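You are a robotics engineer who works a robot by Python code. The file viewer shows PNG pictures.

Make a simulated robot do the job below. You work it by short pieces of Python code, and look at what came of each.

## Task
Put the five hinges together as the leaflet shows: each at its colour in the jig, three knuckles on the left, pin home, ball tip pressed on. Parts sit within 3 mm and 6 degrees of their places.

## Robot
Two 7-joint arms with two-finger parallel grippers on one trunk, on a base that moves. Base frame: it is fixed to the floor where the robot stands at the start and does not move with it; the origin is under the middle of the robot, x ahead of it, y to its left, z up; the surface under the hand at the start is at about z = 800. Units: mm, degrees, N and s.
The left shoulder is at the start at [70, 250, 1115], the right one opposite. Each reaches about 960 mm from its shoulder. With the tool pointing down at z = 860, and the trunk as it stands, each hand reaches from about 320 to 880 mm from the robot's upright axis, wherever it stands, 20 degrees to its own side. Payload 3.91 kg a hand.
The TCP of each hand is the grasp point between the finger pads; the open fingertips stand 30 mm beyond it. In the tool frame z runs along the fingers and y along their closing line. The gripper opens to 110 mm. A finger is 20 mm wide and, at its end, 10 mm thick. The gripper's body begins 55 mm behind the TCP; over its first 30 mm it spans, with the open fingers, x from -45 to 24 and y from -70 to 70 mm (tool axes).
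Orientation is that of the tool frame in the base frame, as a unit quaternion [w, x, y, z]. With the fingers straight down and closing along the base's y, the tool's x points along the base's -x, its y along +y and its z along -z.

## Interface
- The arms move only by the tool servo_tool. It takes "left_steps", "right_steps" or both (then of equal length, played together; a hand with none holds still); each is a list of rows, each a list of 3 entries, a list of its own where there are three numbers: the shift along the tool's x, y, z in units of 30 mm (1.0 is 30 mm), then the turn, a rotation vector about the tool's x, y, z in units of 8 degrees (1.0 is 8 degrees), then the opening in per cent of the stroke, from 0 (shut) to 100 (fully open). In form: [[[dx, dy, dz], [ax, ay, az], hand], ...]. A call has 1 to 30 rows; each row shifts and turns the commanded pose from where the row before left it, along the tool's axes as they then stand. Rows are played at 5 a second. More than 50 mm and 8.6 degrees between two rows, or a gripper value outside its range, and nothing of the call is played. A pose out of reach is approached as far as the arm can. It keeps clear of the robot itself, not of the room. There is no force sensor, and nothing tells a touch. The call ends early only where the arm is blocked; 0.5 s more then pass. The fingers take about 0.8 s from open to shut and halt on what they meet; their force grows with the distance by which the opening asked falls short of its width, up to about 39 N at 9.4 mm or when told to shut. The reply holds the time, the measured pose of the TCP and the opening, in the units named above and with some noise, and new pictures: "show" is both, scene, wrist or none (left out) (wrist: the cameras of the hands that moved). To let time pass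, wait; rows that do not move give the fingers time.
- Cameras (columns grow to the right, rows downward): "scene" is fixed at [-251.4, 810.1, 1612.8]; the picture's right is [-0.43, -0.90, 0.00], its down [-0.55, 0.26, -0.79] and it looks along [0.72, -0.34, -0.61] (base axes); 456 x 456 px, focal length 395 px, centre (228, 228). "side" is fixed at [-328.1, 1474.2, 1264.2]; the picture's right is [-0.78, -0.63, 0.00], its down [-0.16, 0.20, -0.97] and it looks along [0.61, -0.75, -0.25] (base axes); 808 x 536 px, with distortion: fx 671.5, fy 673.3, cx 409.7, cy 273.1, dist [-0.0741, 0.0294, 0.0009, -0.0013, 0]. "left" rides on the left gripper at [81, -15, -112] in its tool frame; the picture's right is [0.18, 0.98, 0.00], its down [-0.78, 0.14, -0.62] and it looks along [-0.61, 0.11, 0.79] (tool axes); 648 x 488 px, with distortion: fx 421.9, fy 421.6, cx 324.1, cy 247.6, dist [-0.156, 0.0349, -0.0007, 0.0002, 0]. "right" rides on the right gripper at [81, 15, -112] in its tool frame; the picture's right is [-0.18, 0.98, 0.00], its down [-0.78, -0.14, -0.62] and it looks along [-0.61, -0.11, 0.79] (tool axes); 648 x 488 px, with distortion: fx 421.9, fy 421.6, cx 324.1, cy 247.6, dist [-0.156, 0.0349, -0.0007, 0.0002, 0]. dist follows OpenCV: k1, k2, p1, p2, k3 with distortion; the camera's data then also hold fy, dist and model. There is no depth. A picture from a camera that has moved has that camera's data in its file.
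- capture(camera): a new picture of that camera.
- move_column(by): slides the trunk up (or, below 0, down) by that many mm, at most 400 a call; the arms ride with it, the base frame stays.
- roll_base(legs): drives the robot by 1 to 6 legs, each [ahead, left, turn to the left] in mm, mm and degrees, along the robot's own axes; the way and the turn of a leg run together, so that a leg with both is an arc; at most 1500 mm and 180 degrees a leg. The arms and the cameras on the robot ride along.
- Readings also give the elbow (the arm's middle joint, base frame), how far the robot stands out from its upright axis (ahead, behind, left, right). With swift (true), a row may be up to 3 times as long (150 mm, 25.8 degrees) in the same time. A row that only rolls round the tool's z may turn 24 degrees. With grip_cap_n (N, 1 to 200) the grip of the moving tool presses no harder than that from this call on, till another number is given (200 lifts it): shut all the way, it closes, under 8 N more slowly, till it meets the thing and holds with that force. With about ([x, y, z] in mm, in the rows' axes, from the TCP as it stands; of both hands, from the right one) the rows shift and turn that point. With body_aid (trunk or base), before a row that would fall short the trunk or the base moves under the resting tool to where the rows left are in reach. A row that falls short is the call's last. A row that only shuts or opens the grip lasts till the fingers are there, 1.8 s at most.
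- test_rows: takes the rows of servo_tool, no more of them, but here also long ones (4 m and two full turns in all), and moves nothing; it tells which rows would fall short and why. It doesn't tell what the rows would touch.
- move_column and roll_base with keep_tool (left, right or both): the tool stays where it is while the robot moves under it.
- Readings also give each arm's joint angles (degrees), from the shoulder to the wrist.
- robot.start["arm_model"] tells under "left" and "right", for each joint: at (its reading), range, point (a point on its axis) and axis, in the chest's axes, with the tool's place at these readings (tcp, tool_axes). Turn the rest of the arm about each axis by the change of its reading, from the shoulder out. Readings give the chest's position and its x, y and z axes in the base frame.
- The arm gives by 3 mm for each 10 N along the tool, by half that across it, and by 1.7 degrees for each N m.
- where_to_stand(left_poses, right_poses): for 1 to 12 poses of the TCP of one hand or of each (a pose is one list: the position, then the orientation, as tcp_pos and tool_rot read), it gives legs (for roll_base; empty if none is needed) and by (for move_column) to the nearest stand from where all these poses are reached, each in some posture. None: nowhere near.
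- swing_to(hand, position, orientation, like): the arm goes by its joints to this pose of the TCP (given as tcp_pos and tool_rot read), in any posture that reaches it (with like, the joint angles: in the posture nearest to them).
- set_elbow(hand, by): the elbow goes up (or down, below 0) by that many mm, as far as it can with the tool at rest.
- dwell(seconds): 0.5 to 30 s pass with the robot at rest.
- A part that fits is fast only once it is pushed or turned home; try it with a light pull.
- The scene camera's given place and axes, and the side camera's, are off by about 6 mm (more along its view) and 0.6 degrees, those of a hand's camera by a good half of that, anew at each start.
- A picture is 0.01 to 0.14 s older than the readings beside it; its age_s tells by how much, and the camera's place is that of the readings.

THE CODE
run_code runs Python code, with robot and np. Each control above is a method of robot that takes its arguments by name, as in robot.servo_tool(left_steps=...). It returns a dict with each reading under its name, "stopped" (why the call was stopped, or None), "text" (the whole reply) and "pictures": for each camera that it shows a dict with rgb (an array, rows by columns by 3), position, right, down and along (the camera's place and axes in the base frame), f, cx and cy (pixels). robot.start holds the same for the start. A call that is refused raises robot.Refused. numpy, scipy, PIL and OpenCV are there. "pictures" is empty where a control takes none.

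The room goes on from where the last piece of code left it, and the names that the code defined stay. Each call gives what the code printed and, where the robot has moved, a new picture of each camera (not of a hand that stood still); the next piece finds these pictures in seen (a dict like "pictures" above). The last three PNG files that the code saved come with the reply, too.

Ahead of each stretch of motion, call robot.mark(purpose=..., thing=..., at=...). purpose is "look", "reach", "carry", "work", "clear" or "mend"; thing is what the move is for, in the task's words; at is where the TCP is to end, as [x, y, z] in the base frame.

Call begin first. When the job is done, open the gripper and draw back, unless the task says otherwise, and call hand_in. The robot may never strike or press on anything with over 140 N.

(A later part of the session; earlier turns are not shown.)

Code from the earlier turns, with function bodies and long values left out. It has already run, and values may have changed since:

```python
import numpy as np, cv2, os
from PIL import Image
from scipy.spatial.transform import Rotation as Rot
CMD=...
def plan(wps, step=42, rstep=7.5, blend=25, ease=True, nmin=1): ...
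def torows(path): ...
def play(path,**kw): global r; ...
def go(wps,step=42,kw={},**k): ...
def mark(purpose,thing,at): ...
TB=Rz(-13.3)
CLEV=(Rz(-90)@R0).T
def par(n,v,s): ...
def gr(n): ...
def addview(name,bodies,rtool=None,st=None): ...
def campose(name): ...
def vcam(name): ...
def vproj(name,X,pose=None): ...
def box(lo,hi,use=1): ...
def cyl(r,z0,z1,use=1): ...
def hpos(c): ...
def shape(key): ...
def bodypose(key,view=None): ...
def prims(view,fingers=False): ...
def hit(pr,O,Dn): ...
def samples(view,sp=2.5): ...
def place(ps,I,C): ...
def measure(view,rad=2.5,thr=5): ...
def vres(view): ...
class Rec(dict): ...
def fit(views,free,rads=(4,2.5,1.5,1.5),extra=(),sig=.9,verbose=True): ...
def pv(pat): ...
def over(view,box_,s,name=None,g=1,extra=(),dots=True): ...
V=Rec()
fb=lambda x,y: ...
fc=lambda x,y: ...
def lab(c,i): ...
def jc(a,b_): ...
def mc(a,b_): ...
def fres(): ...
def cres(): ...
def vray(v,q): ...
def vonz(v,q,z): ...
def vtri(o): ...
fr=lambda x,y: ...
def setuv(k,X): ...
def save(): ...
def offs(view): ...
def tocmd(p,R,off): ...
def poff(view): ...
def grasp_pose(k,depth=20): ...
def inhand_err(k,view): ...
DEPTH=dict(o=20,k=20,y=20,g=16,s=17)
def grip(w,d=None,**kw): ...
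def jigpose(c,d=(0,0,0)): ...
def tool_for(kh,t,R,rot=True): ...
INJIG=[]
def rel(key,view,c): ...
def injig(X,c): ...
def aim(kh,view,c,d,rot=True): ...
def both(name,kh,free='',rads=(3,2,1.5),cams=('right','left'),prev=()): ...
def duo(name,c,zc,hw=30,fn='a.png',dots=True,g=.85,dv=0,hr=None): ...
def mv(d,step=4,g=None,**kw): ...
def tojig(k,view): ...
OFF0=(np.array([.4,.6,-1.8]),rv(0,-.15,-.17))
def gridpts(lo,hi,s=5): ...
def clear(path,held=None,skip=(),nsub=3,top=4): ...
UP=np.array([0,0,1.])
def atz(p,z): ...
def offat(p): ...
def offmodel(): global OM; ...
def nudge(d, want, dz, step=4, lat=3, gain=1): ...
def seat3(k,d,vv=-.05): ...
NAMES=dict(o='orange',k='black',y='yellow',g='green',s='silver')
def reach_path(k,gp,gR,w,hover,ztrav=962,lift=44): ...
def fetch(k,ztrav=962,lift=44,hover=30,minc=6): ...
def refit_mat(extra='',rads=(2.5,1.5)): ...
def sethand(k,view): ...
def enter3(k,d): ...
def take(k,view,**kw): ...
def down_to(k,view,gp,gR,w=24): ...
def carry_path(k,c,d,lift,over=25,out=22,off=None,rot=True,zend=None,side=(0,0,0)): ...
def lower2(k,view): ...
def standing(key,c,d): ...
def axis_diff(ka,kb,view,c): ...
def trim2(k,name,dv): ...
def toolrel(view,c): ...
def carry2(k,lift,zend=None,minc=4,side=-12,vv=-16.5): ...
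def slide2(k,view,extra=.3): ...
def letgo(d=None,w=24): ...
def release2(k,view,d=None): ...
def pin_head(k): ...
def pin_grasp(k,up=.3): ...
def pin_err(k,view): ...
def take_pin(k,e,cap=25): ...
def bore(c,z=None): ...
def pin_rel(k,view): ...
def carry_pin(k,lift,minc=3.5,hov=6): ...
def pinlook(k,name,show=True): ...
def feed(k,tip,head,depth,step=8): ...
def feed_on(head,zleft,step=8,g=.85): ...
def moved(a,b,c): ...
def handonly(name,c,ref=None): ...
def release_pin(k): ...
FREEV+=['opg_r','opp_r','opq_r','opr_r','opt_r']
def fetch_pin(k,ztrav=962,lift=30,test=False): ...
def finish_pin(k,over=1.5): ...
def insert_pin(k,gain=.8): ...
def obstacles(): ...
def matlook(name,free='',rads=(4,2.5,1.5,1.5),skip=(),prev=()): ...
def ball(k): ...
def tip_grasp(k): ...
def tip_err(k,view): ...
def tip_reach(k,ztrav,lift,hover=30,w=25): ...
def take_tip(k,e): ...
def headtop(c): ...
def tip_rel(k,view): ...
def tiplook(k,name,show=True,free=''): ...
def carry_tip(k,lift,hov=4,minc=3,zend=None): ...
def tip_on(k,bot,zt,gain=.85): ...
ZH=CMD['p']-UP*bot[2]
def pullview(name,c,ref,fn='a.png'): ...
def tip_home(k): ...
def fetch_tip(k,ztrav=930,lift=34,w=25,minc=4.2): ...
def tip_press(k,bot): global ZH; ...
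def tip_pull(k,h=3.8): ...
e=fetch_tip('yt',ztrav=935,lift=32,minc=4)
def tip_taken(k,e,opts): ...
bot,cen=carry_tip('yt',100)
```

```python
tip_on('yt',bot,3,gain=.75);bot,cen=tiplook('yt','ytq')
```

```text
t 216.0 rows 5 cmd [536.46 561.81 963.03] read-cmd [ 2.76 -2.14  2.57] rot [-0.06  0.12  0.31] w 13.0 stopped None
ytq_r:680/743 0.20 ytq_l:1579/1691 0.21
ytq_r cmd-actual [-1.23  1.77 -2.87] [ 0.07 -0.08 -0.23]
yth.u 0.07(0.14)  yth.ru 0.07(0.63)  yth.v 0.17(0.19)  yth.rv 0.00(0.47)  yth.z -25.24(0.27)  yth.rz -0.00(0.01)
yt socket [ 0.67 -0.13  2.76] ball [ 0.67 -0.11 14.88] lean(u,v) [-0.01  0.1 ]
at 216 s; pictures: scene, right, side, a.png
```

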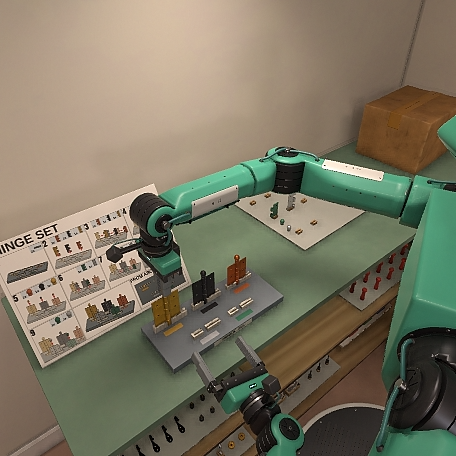

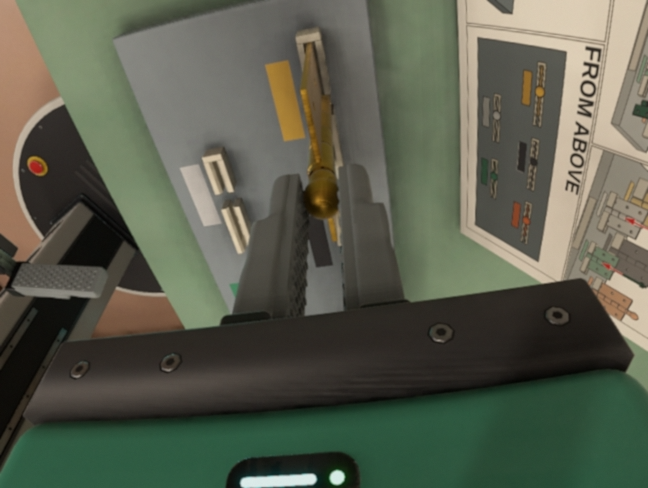

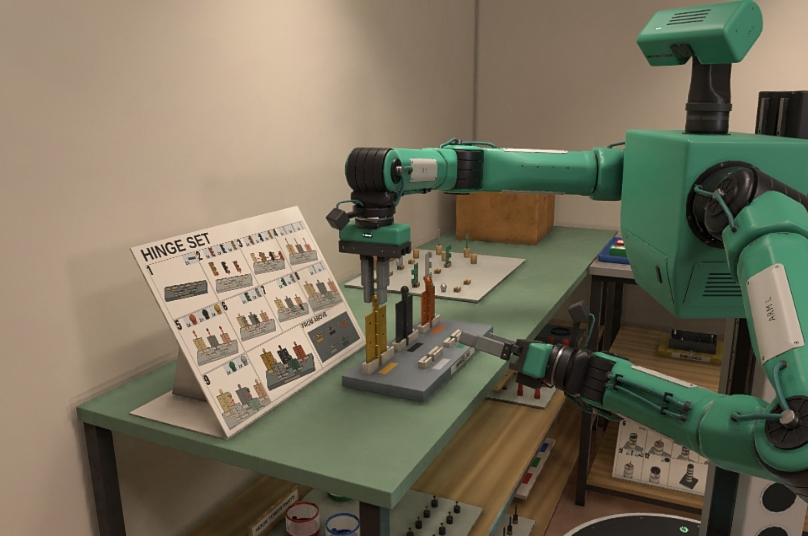

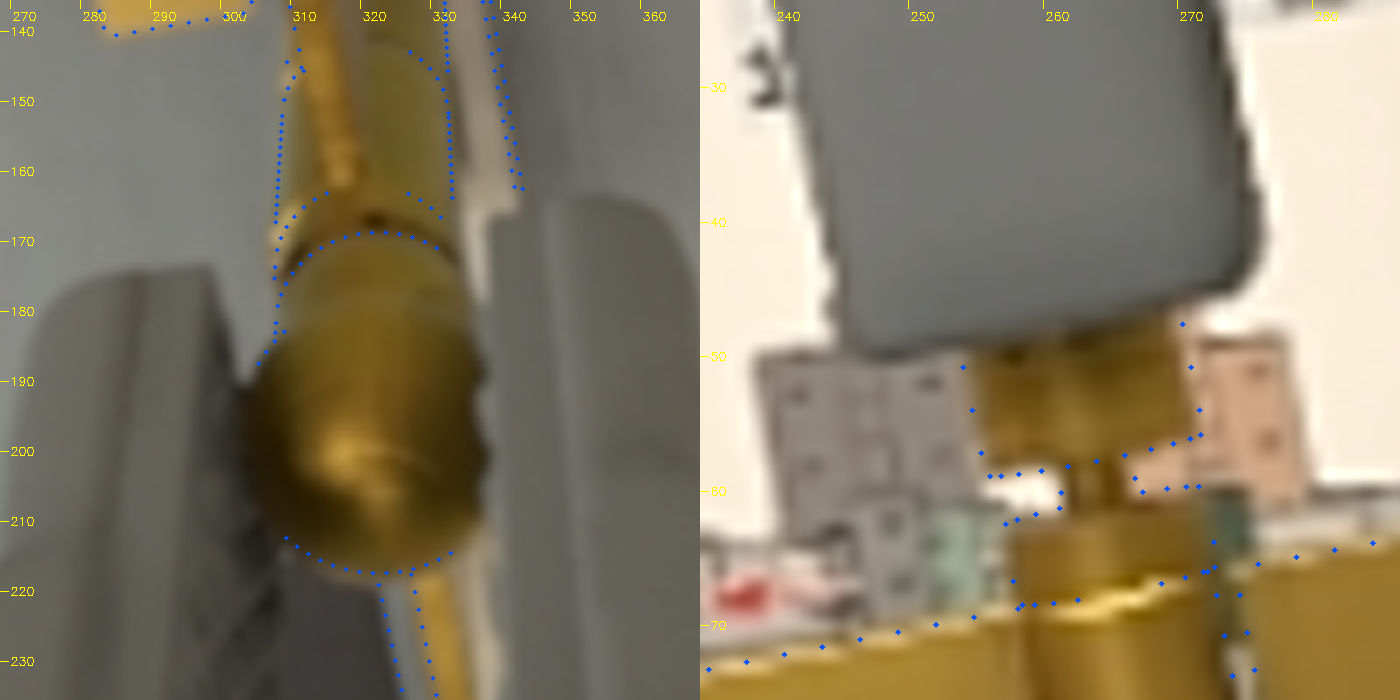

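```python
def tip_press(k,bot,lat=.5):
    global ZH
    M=TB.T@gr('jig');ZH=CMD['p']-M@(bot*[lat,lat,1]);mark('work',NAMES[k[0]]+' ball tip',ZH)
    go([(ZH,None,None,2.5),(ZH-UP*7.5,None,None,2.5)]);return tiplook(k,k+'r')
bot,cen=tip_press('yt',bot)
```

```text
t 217.3 rows 6 cmd [536.12 561.87 952.77] read-cmd [-1.2  -2.53 10.33] rot [ 0.24 -0.07  0.15] w 13.0 stopped None
ytr_r:692/750 0.21 ytr_l:1539/1665 0.21
ytr_r cmd-actual [ -0.42   2.37 -10.46] [-0.2   0.09 -0.22]
yth.u 0.07(0.14)  yth.ru 0.06(0.67)  yth.v 0.20(0.23)  yth.rv -0.05(0.47)  yth.z -25.22(0.31)  yth.rz -0.00(0.01)
yt socket [-0.24 -0.27 -0.09] ball [-0.29 -0.3  12.03] lean(u,v) [-0.23 -0.16]
at 217 s; pictures: scene, side, a.png
```

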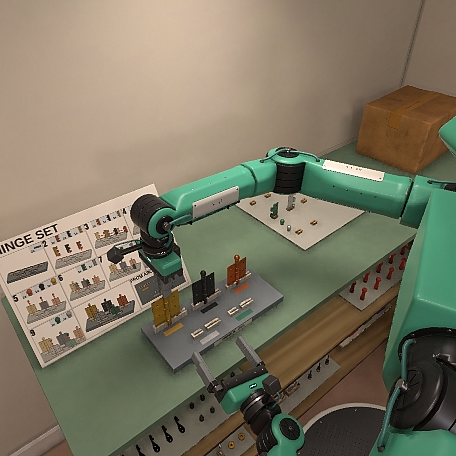

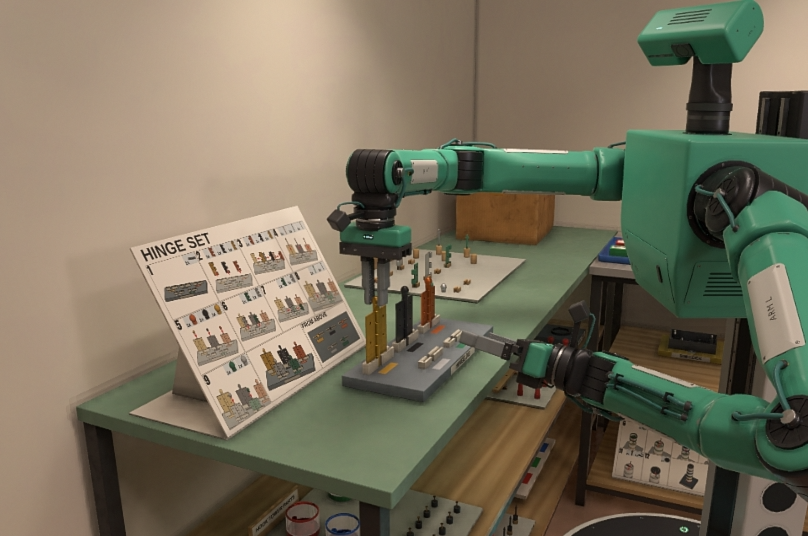

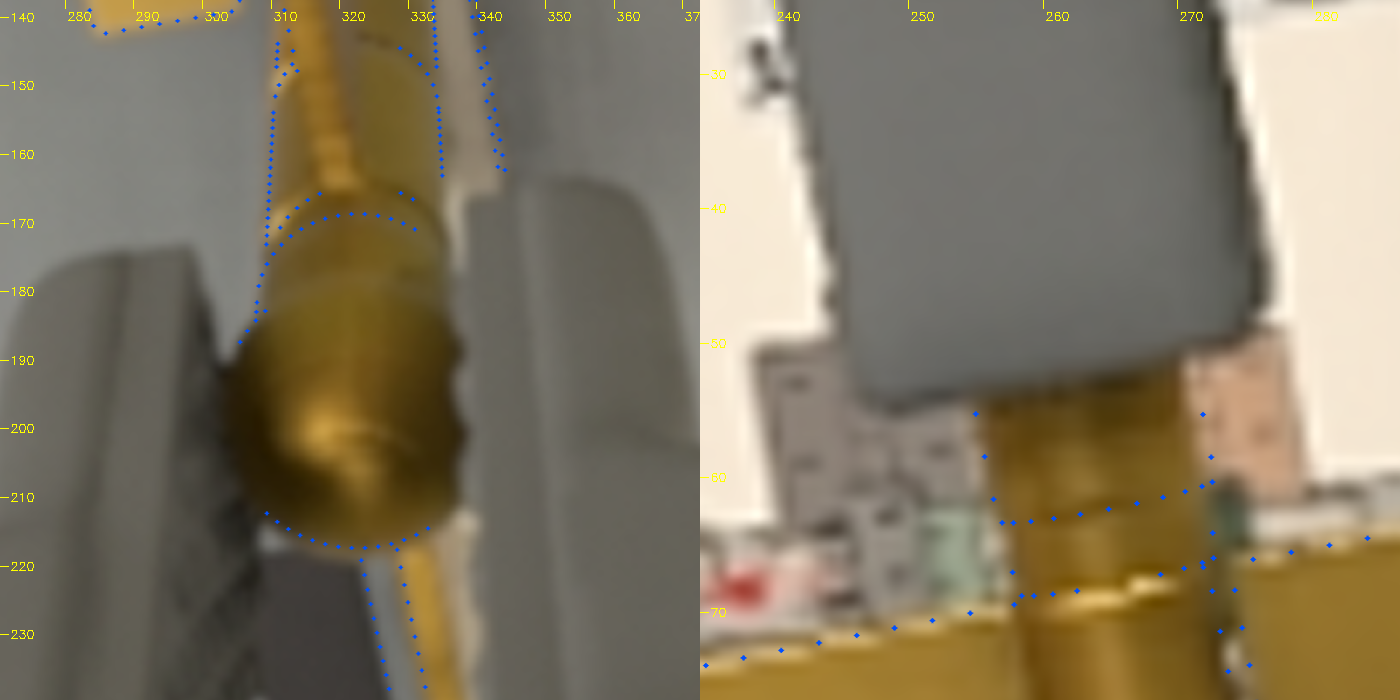

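```python
tip_pull('yt',3.6)
```

```text
t 218.6 rows 4 cmd [536.12 561.87 963.87] read-cmd [ 0.43 -3.02  3.23] rot [0.01 0.03 0.15] w 13.0 stopped None
at 219 s; pictures: scene, right, side, a.png
```

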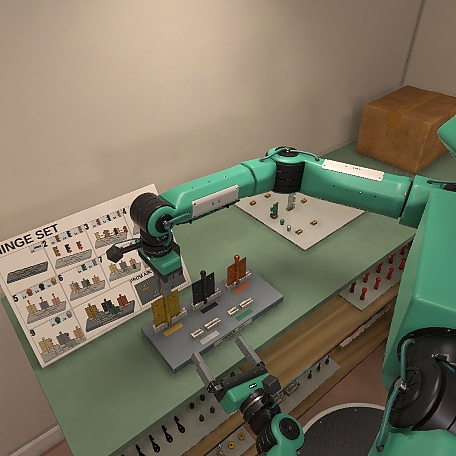

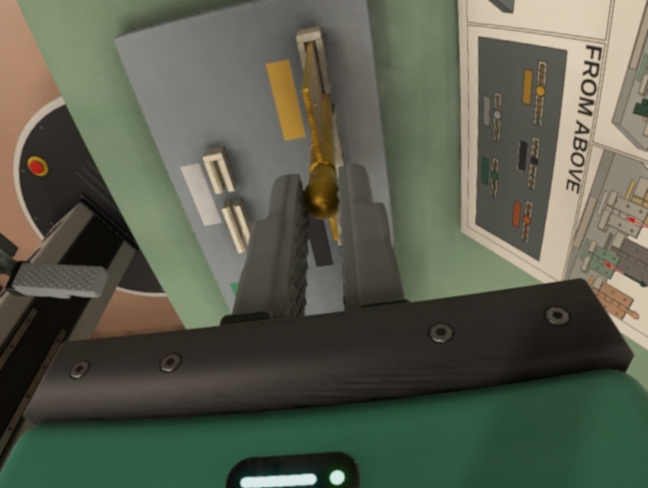

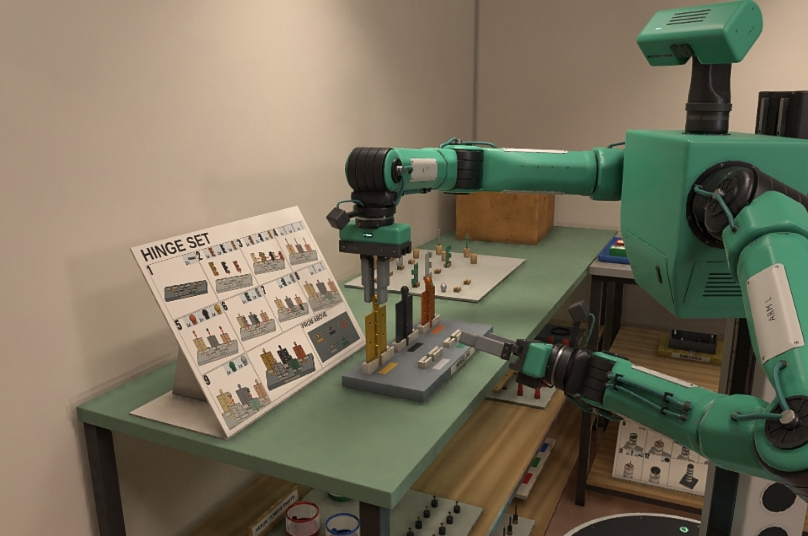

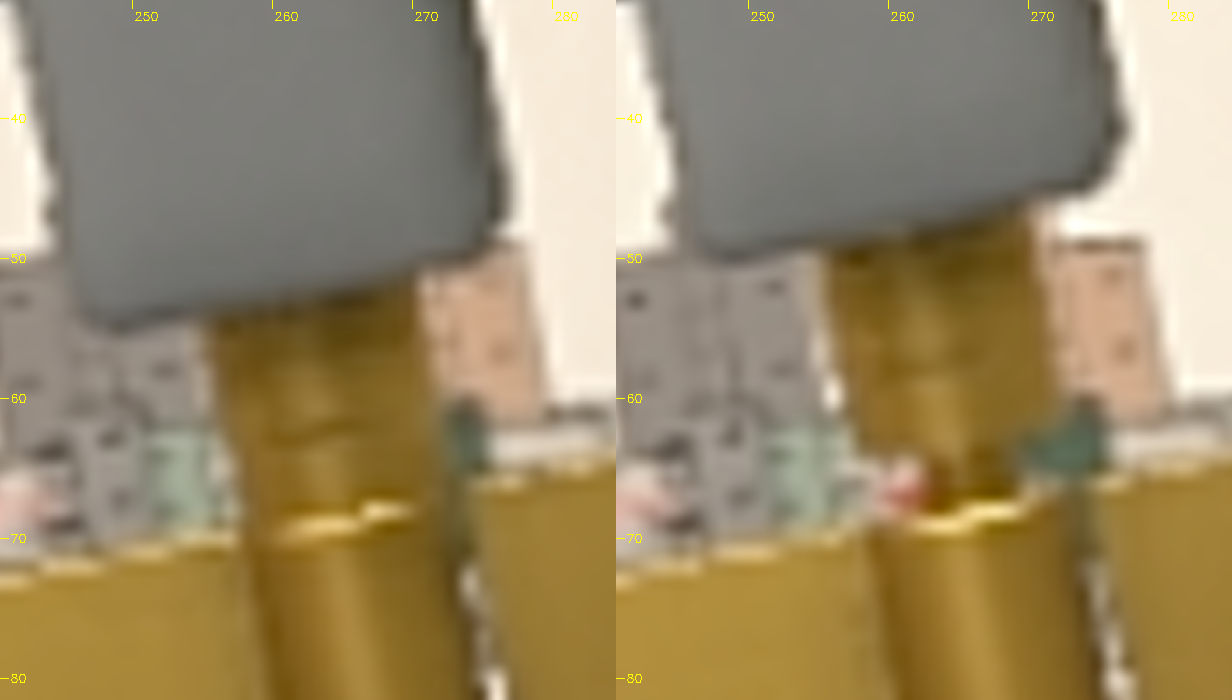

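```python
tip_home('yt');INJIG.append('ytj');pullview('ytt','y','ytr')
for k in('g3','s3'):
    gp,gR=grasp_pose(k,DEPTH[k[0]]);print(k,gp,Rot.from_matrix(gR@CLEV).as_rotvec(degrees=True))
    path,cp=reach_path(k,gp,gR,24,30,950,32);print(len(path),TB@cp);clear(path,top=6)
```

```text
t 219.5 rows 3 cmd [536.12 561.87 958.77] read-cmd [-0.93 -2.69  3.73] rot [0.01 0.03 0.15] w 13.0 stopped None
t 220.2 rows 1 cmd [536.12 561.87 958.77] read-cmd [-0.65 -1.94  1.03] rot [-0.06  0.12  0.15] w 26.0 stopped None
g3 [ 714.69 -193.93  882.16] [0.   0.   2.02]
24 [ 713.95 -193.4   881.77]
clearance [('finger', 'ytj', 4.4), ('finger', 'ypj', 10.2), ('finger', 'y3j', 14.8), ('finger', 'y2j', 17.1), ('finger', 'g3', 17.7), ('finger', 'ktj', 27.7)]
s3 [710.11 -45.09 891.06] [0.   0.   1.31]
20 [709.65 -44.51 890.21]
clearance [('finger', 'ytj', 4.4), ('finger', 'ypj', 10.2), ('finger', 'y3j', 14.8), ('finger', 's3', 16.5), ('finger', 'y2j', 17.1), ('finger', 'ktj', 28.3)]
at 220 s; pictures: scene, right, side, a.png
```

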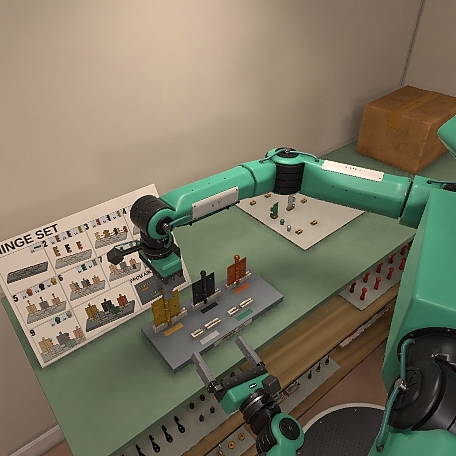

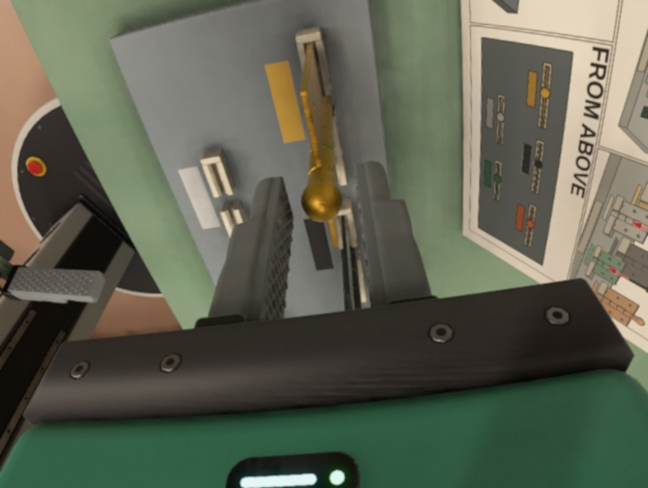

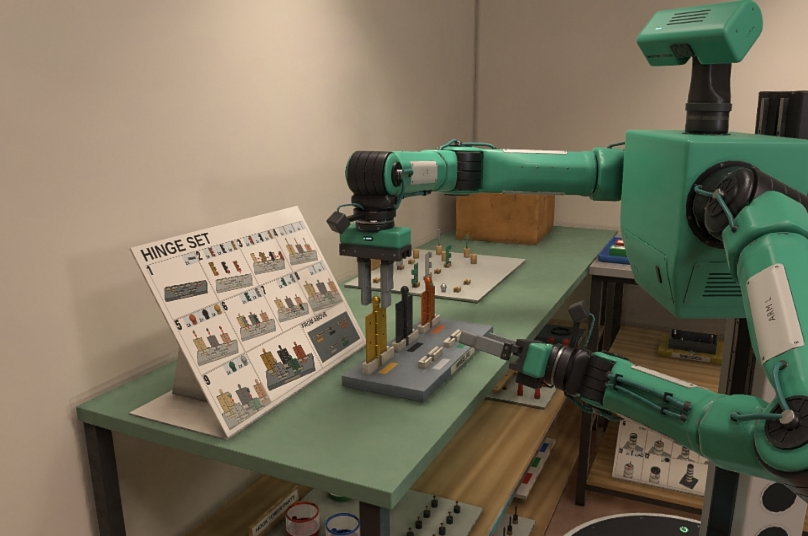

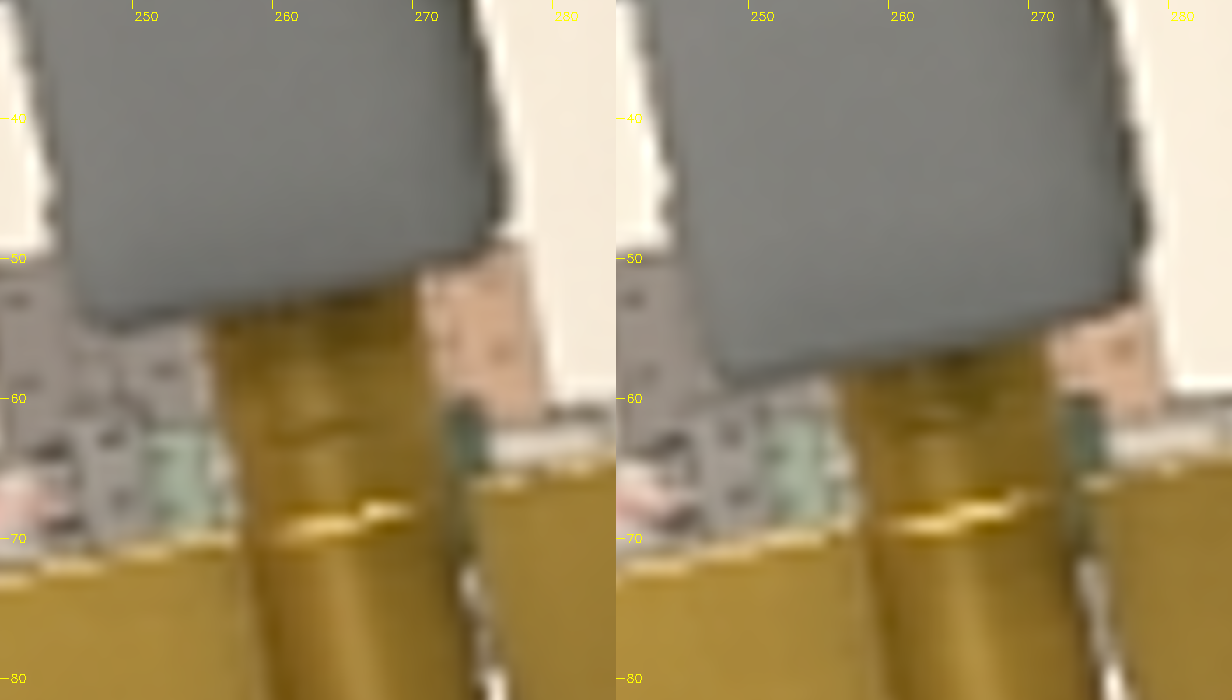

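```python
CTRL=np.array([462.,230.])
def bez(a,e,zmid,R=None,w=None,n=7,sp=43,fz=(.5,.85)):
    # curve from a to e (base frame) that keeps in front of the back row; height goes a -> zmid -> e
    A=TB@a;E=TB@e;o=[];Ra=CMD['R'];g0=CMD['g']*1.1
    for t in np.linspace(0,1,n+1)[1:]:
        q=(1-t)**2*A[:2]+2*t*(1-t)*CTRL+t*t*E[:2];z=np.interp(t,[0,fz[0],fz[1],1],[A[2],zmid,zmid,E[2]])
        Rt=None if R is None else Ra@Rot.from_rotvec(Rot.from_matrix(Ra.T@R).as_rotvec()*min(1,t*1.15)).as_matrix()
        o.append((TB.T@np.r_[q,z],Rt,None if w is None else g0+(w-g0)*t,sp if t<.99 else sp-6))
    return o
_carry_path=carry_path;_reach_path=reach_path;_tip_reach=tip_reach
ZMID=None
def carry_path(k,c,d,lift,over=25,out=22,off=None,rot=True,zend=None,side=(0,0,0)):
    if c not in 'gs': return _carry_path(k,c,d,lift,over,out,off,rot,zend,side)
    cp,cR=tocmd(*tool_for(k+'h',*jigpose(c,d),rot=rot),off or OFF0);p0=CMD['p'];zt=p0[2]+lift;sv=TB.T@np.array(side,float)
    e=atz(cp,zend or cp[2]+over)+sv;a=atz(p0,zt)
    path=plan([(p0+UP*out,None,None,14),(a,None,None,36)]+bez(a,e,ZMID or max(zt,e[2]),cR)+[(cp+UP*9+sv*.3,cR,None,22),(cp,cR,None,7)])
    return path+[path[-1]],cp
def infront(): return (TB@CMD['p'])[0]<500
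def reach_path(k,gp,gR,w,hover,ztrav=962,lift=44):
    if not infront(): return _reach_path(k,gp,gR,w,hover,ztrav,lift)
    cp,cR=tocmd(gp,gR,offat(gp));p0=CMD['p'];h=cp+UP*hover;a=p0+UP*lift;e=atz(h,max(ztrav,h[2]+6))
    return plan([(a,None,None,22)]+bez(a,e,max(ztrav,a[2]),cR,w,fz=(.2,.6))+[(h,cR,w,14)]),cp
def tip_reach(k,ztrav,lift,hover=30,w=25):
    if not infront(): return _tip_reach(k,ztrav,lift,hover,w)
    gp,gR=tip_grasp(k);cp,cR=tocmd(gp,gR,offat(gp));p0=CMD['p'];h=cp+UP*hover;a=p0+UP*lift;e=atz(h,ztrav)
    return plan([(a,None,None,22)]+bez(a,e,max(ztrav,a[2]),cR,w,fz=(.2,.6))+[(h+UP*12,cR,w,28),(h,cR,w,12)]),cp
print(offmodel())
v=fetch('s3',ztrav=950,lift=32,minc=4)
Image.fromarray(over(v,(230,60,430,260),4.5)).save('a.png')
```

```text
(array([-0.01,  0.89, -1.43, -0.2 ,  0.07, -0.11]), array([-0.11, -0.11, -0.11]), array([0.55, 0.57, 0.67]))
clearance [('finger', 'ytj', 4.4), ('finger', 'ypj', 10.2), ('finger', 'y3j', 14.8), ('finger', 's3', 16.6)]
t 225.5 rows 20 cmd [709.6  -44.5  920.35] read-cmd [ 4.17 -1.43 -0.45] rot [0.12 0.27 0.2 ] w 24.7 stopped None
s3h_r:432/562 0.28
s3h_r cmd-actual [-3.43  1.09  0.57] [-0.08 -0.31 -0.18]
s3.u 711.08(0.18)  s3.ru 0.11(0.18)  s3.v -63.81(0.34)  s3.rv -0.27(0.16)  s3.z -0.04(0.12)  s3.rz 1.67(0.47)
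clearance [('finger', 's3', 7.8), ('finger', 's3_hold', 44.9), ('finger', 'g2', 53.8), ('finger', 'mat', 54.7)]
t 226.7 rows 4 cmd [708.18 -44.34 890.99] read-cmd [ 1.84 -1.84  0.01] rot [ 0.12  0.53 -0.13] w 24.7 stopped None
s3g_r:394/495 0.30 s3h_r:429/563 0.26
s3g_r cmd-actual [-1.95  1.57  0.11] [-0.09 -0.42  0.2 ]
tool - wanted [ 0.01 -0.51 -0.18] [-0.    0.21 -0.69]
at 227 s; pictures: scene, right, side, a.png
```

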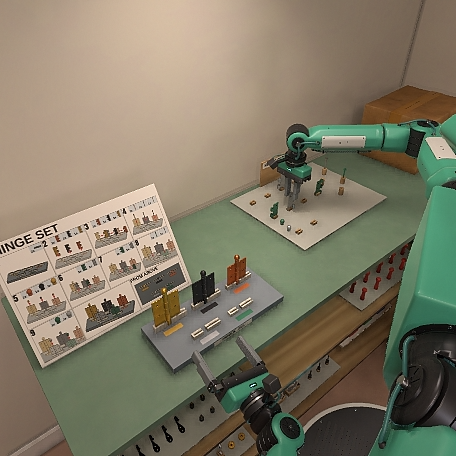

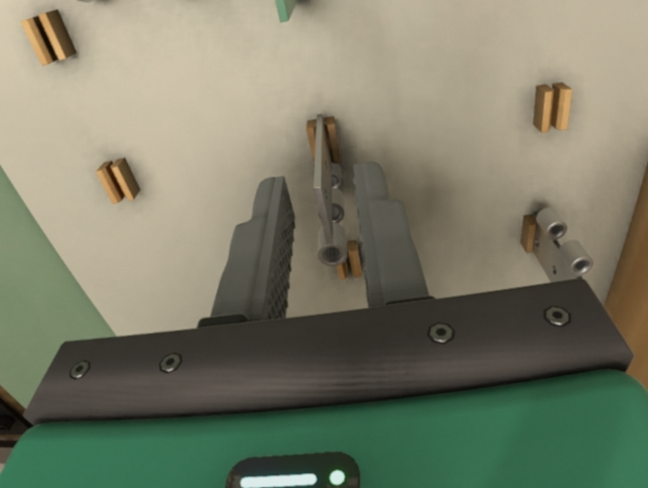

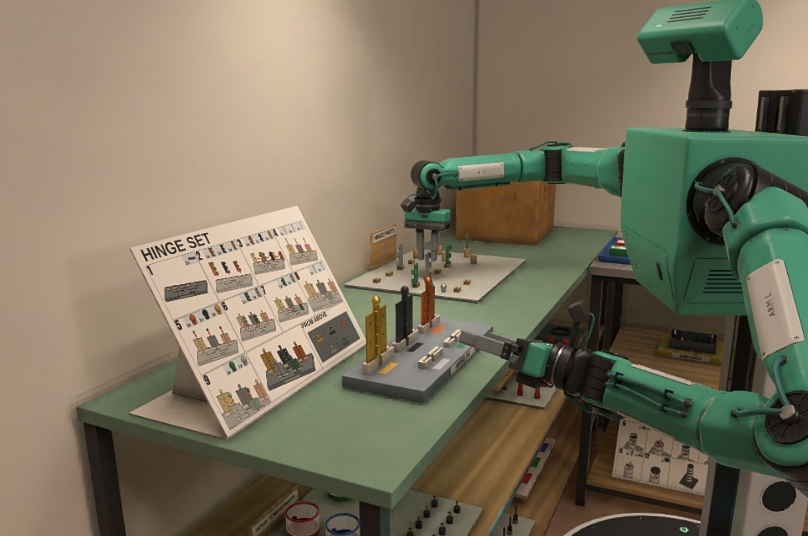

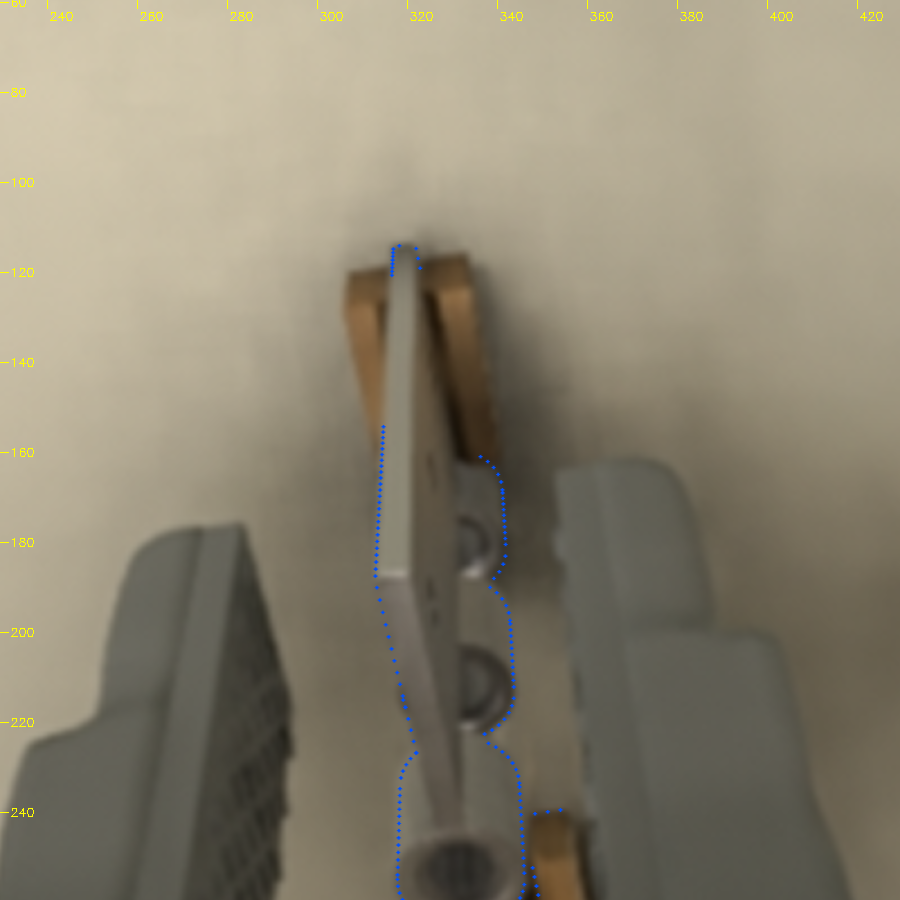

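```python
k='s3';c='s';v=take(k,v)
path,cp=carry_path(k,c,(0,-.5,V['jig.h'+c]+4),42,zend=945,off=offat(jigpose(c,(0,19,100))[0]));print(len(path),TB@cp)
clear(path,k+'h',skip=(k+'_hold','mat'),top=10)
print(np.array([TB@p[0] for p in path]).round(0))
print(robot.test_rows(right_steps=torows(path))['text'][:300])
```

```text
t 227.3 rows 1 cmd [708.18 -44.34 890.99] read-cmd [ 1.64 -1.79 -0.29] rot [ 0.49  0.09 -0.13] w 1.7 stopped None
s3c_r:243/287 0.26
s3c_r cmd-actual [-1.99  2.05  0.48] [-0.43 -0.18  0.07]
(array([  0.49, -18.14, -82.35]), array([-0.23, -0.23,  0.56]))
22 [462.37 523.6  918.03]
clearance [('held', 'jig', 3.4), ('finger', 'otj', 27.3), ('held', 'gt', 28.8), ('finger', 'o2j', 28.9), ('held', 'st', 29.0), ('held', 'g2', 31.3), ('finger', 'opj', 31.6), ('body', 'ytj', 31.9), ('finger', 'o3j', 33.4), ('held', 'o2j', 33.5)]
[[708. -44. 898.]
 [707. -43. 914.]
 [698. -32. 930.]
 [674.  -3. 935.]
 [648.  29. 936.]
 [624.  62. 938.]
 [600.  96. 939.]
 [578. 131. 941.]
 [558. 167. 942.]
 [539. 204. 943.]
 [522. 242. 944.]
 [507. 281. 945.]
 [494. 320. 945.]
 [483. 360. 945.]
 [475. 401. 945.]
 [468. 440. 945.]
 [465. 477. 945.]
 [463. 509. 943.]
 [462. 523. 932.]
 [462. 524. 922.]
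 [462. 524. 918.]
 [462. 524. 918.]]
every row is in reach
at 227 s; pictures: scene, right, side
```

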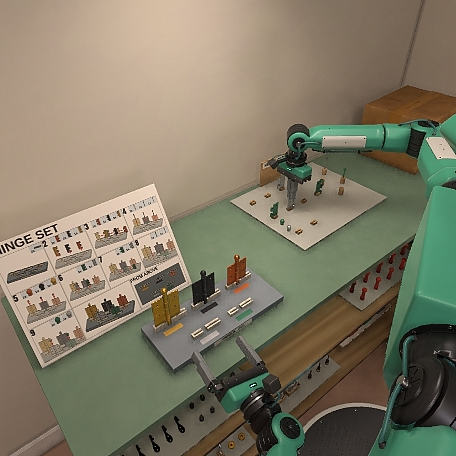

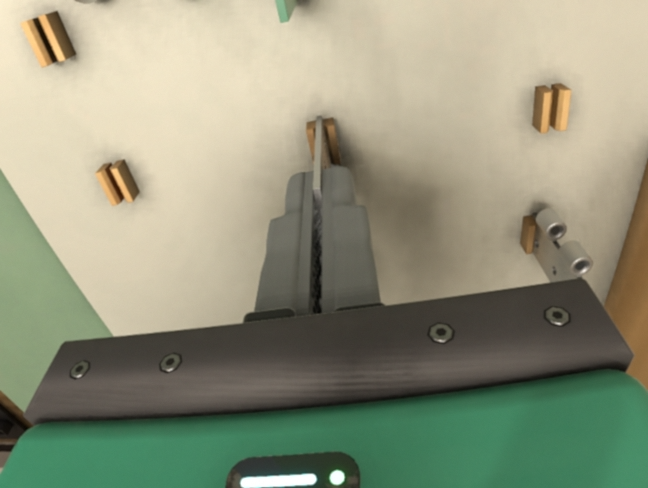

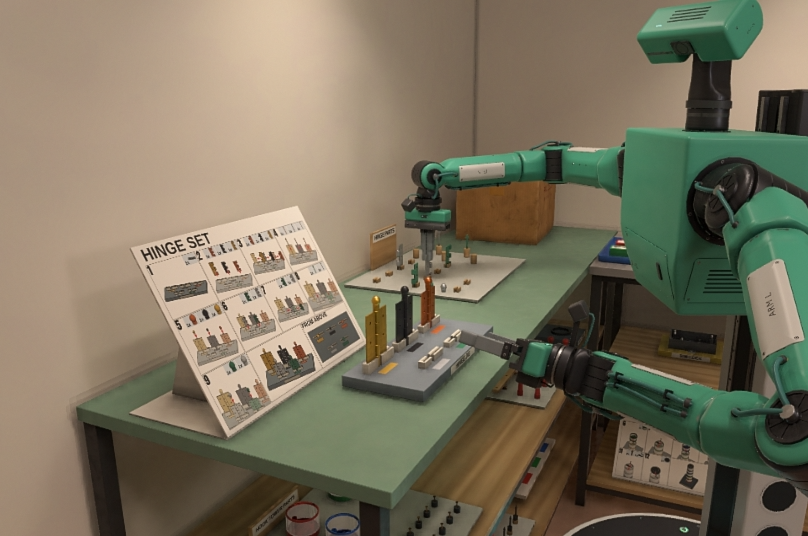

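```python
mark('carry','silver three-knuckle leaf',cp-UP*16.5);play(path)
both(k+'p',k+'h');d,a=rel(k+'h',k+'p_r',c);duo(k+'p',c,V['H.'+c]*.45,V['H.'+c]*.65,dv=15)
```

```text
t 232.8 rows 22 cmd [462.37 523.6  918.03] read-cmd [ 0.99 -4.89  2.47] rot [0.22 0.23 0.14] w 1.7 stopped None
s3p_r:954/1150 0.27 s3p_l:1601/1755 0.22
s3p_r cmd-actual [-1.02  2.97 -2.34] [-0.09 -0.18 -0.02]
s3h.u 0.04(0.12)  s3h.ru -0.22(0.19)  s3h.v -18.35(0.15)  s3h.rv -0.02(0.13)  s3h.z -81.78(0.14)  s3h.rz 0.05(0.18)
s3h from its place [ 1.42 -2.57 17.45] tilt/turn [-0.    0.05 -0.04]
at 233 s; pictures: scene, right, side, a.png
```

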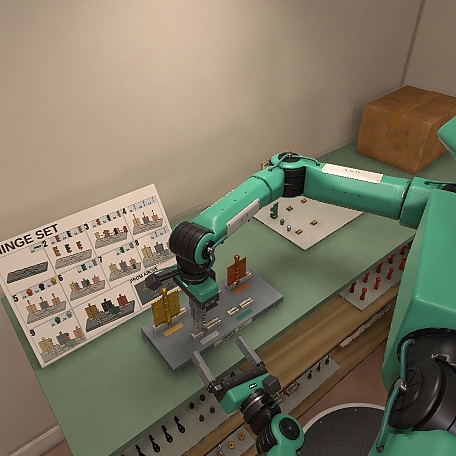

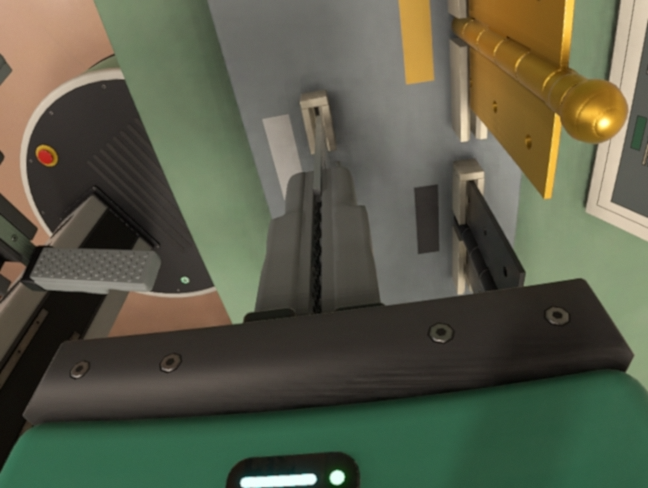

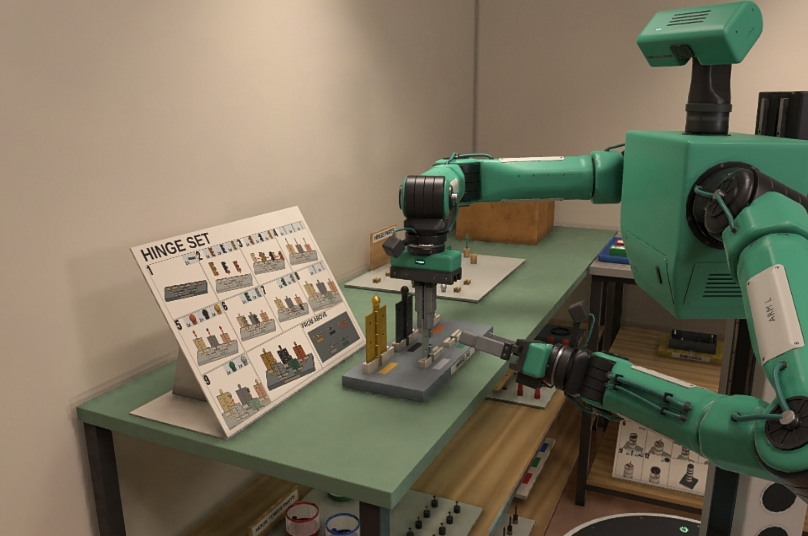

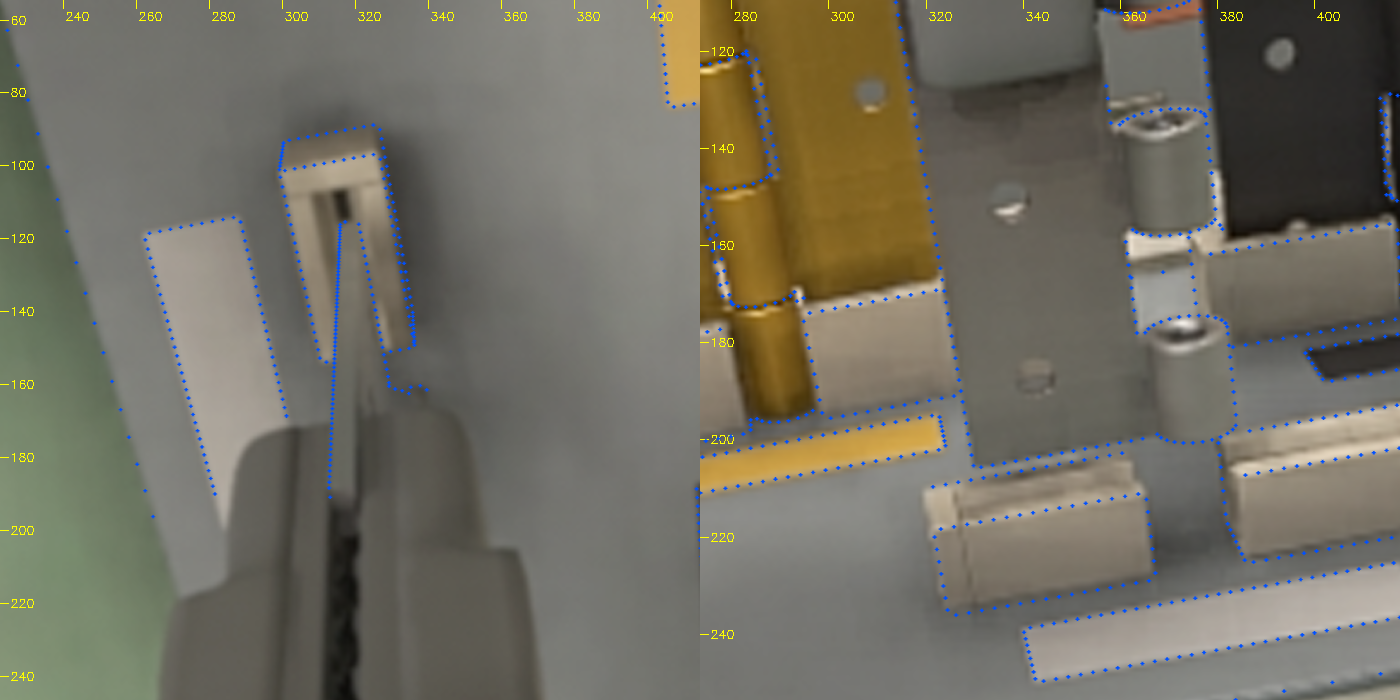

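```python
nudge(d,(0,-.8),3,lat=2,gain=.8,step=2);both(k+'p2',k+'h');d,a=rel(k+'h',k+'p2_r',c)
if abs(d[0])<.9 and -1.8<d[1]<.2: enter3(k,d)
else: duo(k+'p2',c,V['H.'+c]*.45,V['H.'+c]*.65,dv=15)
```

```text
t 233.7 rows 3 cmd [461.23 525.01 915.03] read-cmd [ 0.66 -2.04  2.17] rot [0.22 0.23 0.14] w 1.7 stopped None
s3p2_r:981/1150 0.28 s3p2_l:1588/1754 0.22
s3p2_r cmd-actual [-0.86  2.18 -2.58] [-0.07 -0.19 -0.04]
s3h.u 0.00(0.11)  s3h.ru -0.23(0.19)  s3h.v -18.29(0.16)  s3h.rv -0.00(0.13)  s3h.z -81.81(0.15)  s3h.rz 0.05(0.18)
s3h from its place [ 0.08 -0.33 14.67] tilt/turn [-0.04  0.08 -0.02]
t 234.6 rows 3 cmd [461.15 524.72 910.28] read-cmd [ 0.85 -0.86  1.92] rot [0.22 0.23 0.14] w 1.7 stopped None
s3q_r:943/1127 0.27 s3q_l:1573/1722 0.24
s3q_r cmd-actual [-1.15  1.26 -2.02] [-0.09 -0.24 -0.07]
s3h.u -0.01(0.12)  s3h.ru -0.15(0.21)  s3h.v -18.16(0.17)  s3h.rv 0.01(0.13)  s3h.z -82.03(0.16)  s3h.rz 0.06(0.18)
s3h from its place [0.21 0.46 9.15] tilt/turn [0.06 0.14 0.03]
t 235.6 rows 4 cmd [461.01 524.42 900.94] read-cmd [ 0.16 -3.23  1.76] rot [0.22 0.23 0.14] w 1.7 stopped None
s3s_r:927/1102 0.26 s3s_l:1554/1708 0.23
s3s_r cmd-actual [-0.62  1.92 -2.75] [-0.07 -0.15 -0.08]
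s3h.u 0.06(0.13)  s3h.ru -0.25(0.23)  s3h.v -18.10(0.20)  s3h.rv 0.00(0.13)  s3h.z -81.90(0.17)  s3h.rz 0.03(0.18)
s3h from its place [-0.26 -0.47  0.66] tilt/turn [-0.06  0.05  0.01]
t 236.2 rows 1 cmd [461.01 524.42 900.94] read-cmd [ 0.06 -2.79  1.76] rot [0.13 0.16 0.14] w 24.2 stopped None
s3t_r:1125/1310 0.29 s3t_l:1531/1702 0.23
s3t_r cmd-actual [-0.52  1.73 -2.78] [-0.02 -0.19 -0.1 ]
s3j from its place [-0.34 -1.02  0.47] tilt/turn [-0.21  0.17  0.09]
at 236 s; pictures: scene, right, side, a.png
```

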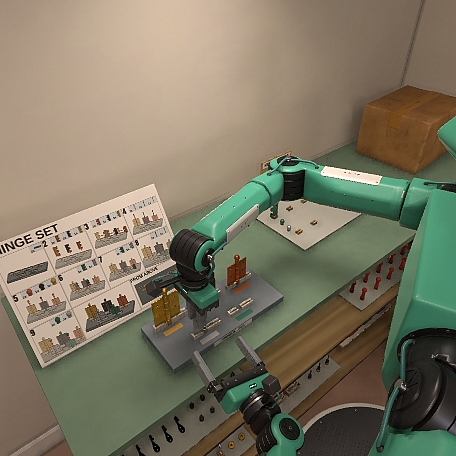

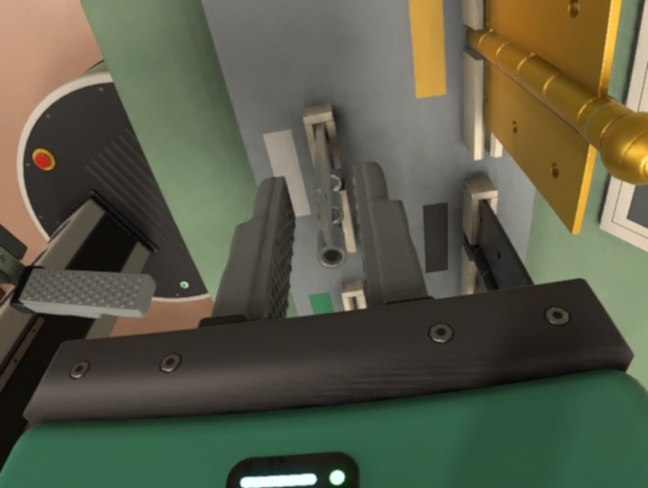

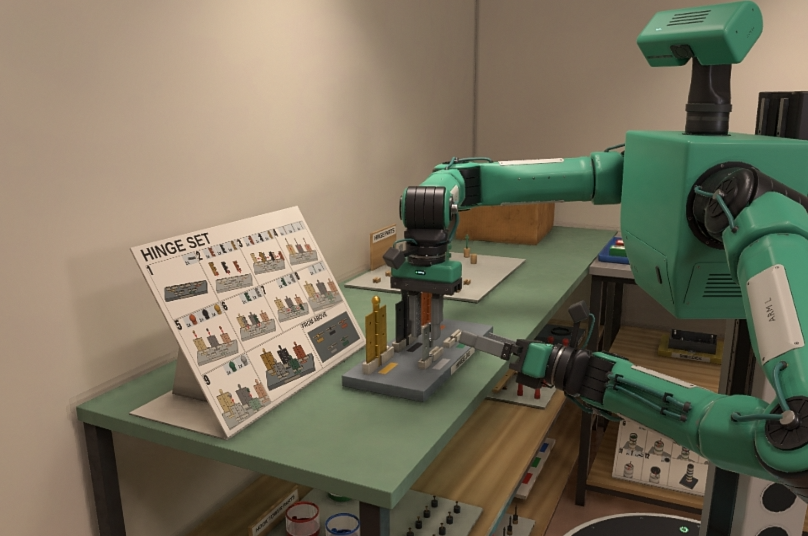

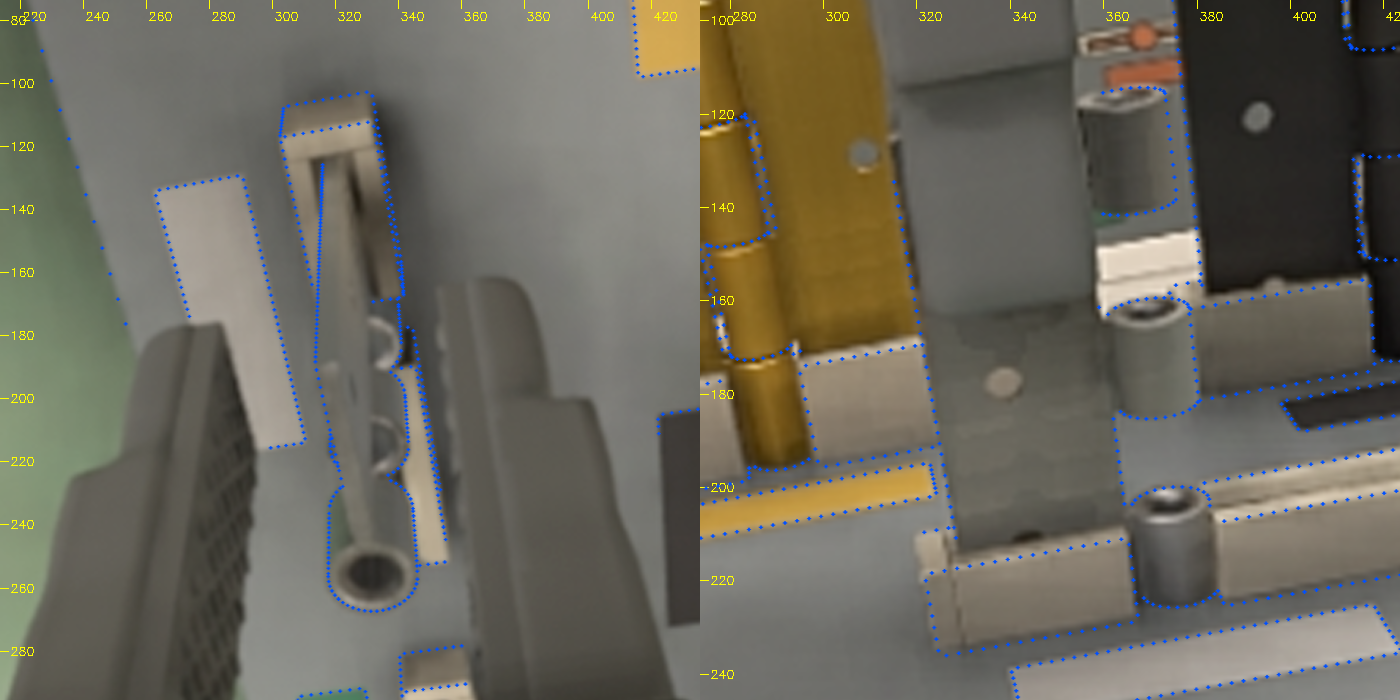

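```python
standing('s3j','s',(-.3,-.9,.35));print(INJIG);FREEV.append('s3t_r');offmodel()
gp,gR=grasp_pose('g3',DEPTH['g']);path,cp=reach_path('g3',gp,gR,24,30,935,34);print(len(path));clear(path,top=7)
print(np.array([TB@p[0] for p in path]).round(0)[:8])
```

```text
['o3j', 'k3j', 'y3j', 'o2j', 'k2j', 'y2j', 'opj', 'kpj', 'ypj', 'otj', 'ktj', 'ytj', 's3j']
23
clearance [('finger', 's3j', 7.8), ('finger', 'otj', 17.3), ('finger', 'g3', 17.8), ('body', 'ytj', 20.0), ('finger', 'o2j', 20.8), ('body', 'lefthand', 22.6), ('finger', 'opj', 23.8)]
[[461. 524. 913.]
 [461. 517. 929.]
 [463. 485. 935.]
 [467. 444. 935.]
 [473. 402. 935.]
 [480. 360. 935.]
 [489. 319. 935.]
 [500. 278. 935.]]
at 236 s; pictures: none, as the robot has not moved
```

```python
v=fetch('g3',ztrav=935,lift=34)
Image.fromarray(over(v,(230,80,430,280),4.5)).save('a.png')
```

```text
clearance [('finger', 's3j', 7.8), ('finger', 'otj', 17.3), ('finger', 'g3', 17.8), ('body', 'ytj', 20.0)]
t 241.9 rows 23 cmd [ 713.83 -193.36  912.  ] read-cmd [ 0.12 -2.24 -0.7 ] rot [ 0.34  0.02 -0.11] w 24.2 stopped None
g3h_r:253/270 0.14
g3h_r cmd-actual [-0.22  2.1   0.02] [-0.33 -0.09  0.06]
g3.u 715.16(0.18)  g3.ru -0.03(0.14)  g3.v -212.45(0.26)  g3.rv -0.01(0.16)  g3.z 0.08(0.12)  g3.rz 1.92(0.25)
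clearance [('finger', 'g3', 9.2), ('finger', 'g3_hold', 36.2), ('finger', 'mat', 45.9), ('finger', 'yp_hold', 59.3)]
t 243.1 rows 4 cmd [ 713.97 -192.29  882.09] read-cmd [ 2.   -1.72  0.91] rot [ 0.45 -0.   -0.09] w 24.2 stopped None
g3g_r:230/260 0.19 g3h_r:253/269 0.14
g3g_r cmd-actual [-1.77  1.4  -0.46] [-0.5  -0.09  0.04]
tool - wanted [ 1.23 -0.09  0.39] [ 0.29 -0.02  0.01]
at 243 s; pictures: scene, right, side, a.png
```

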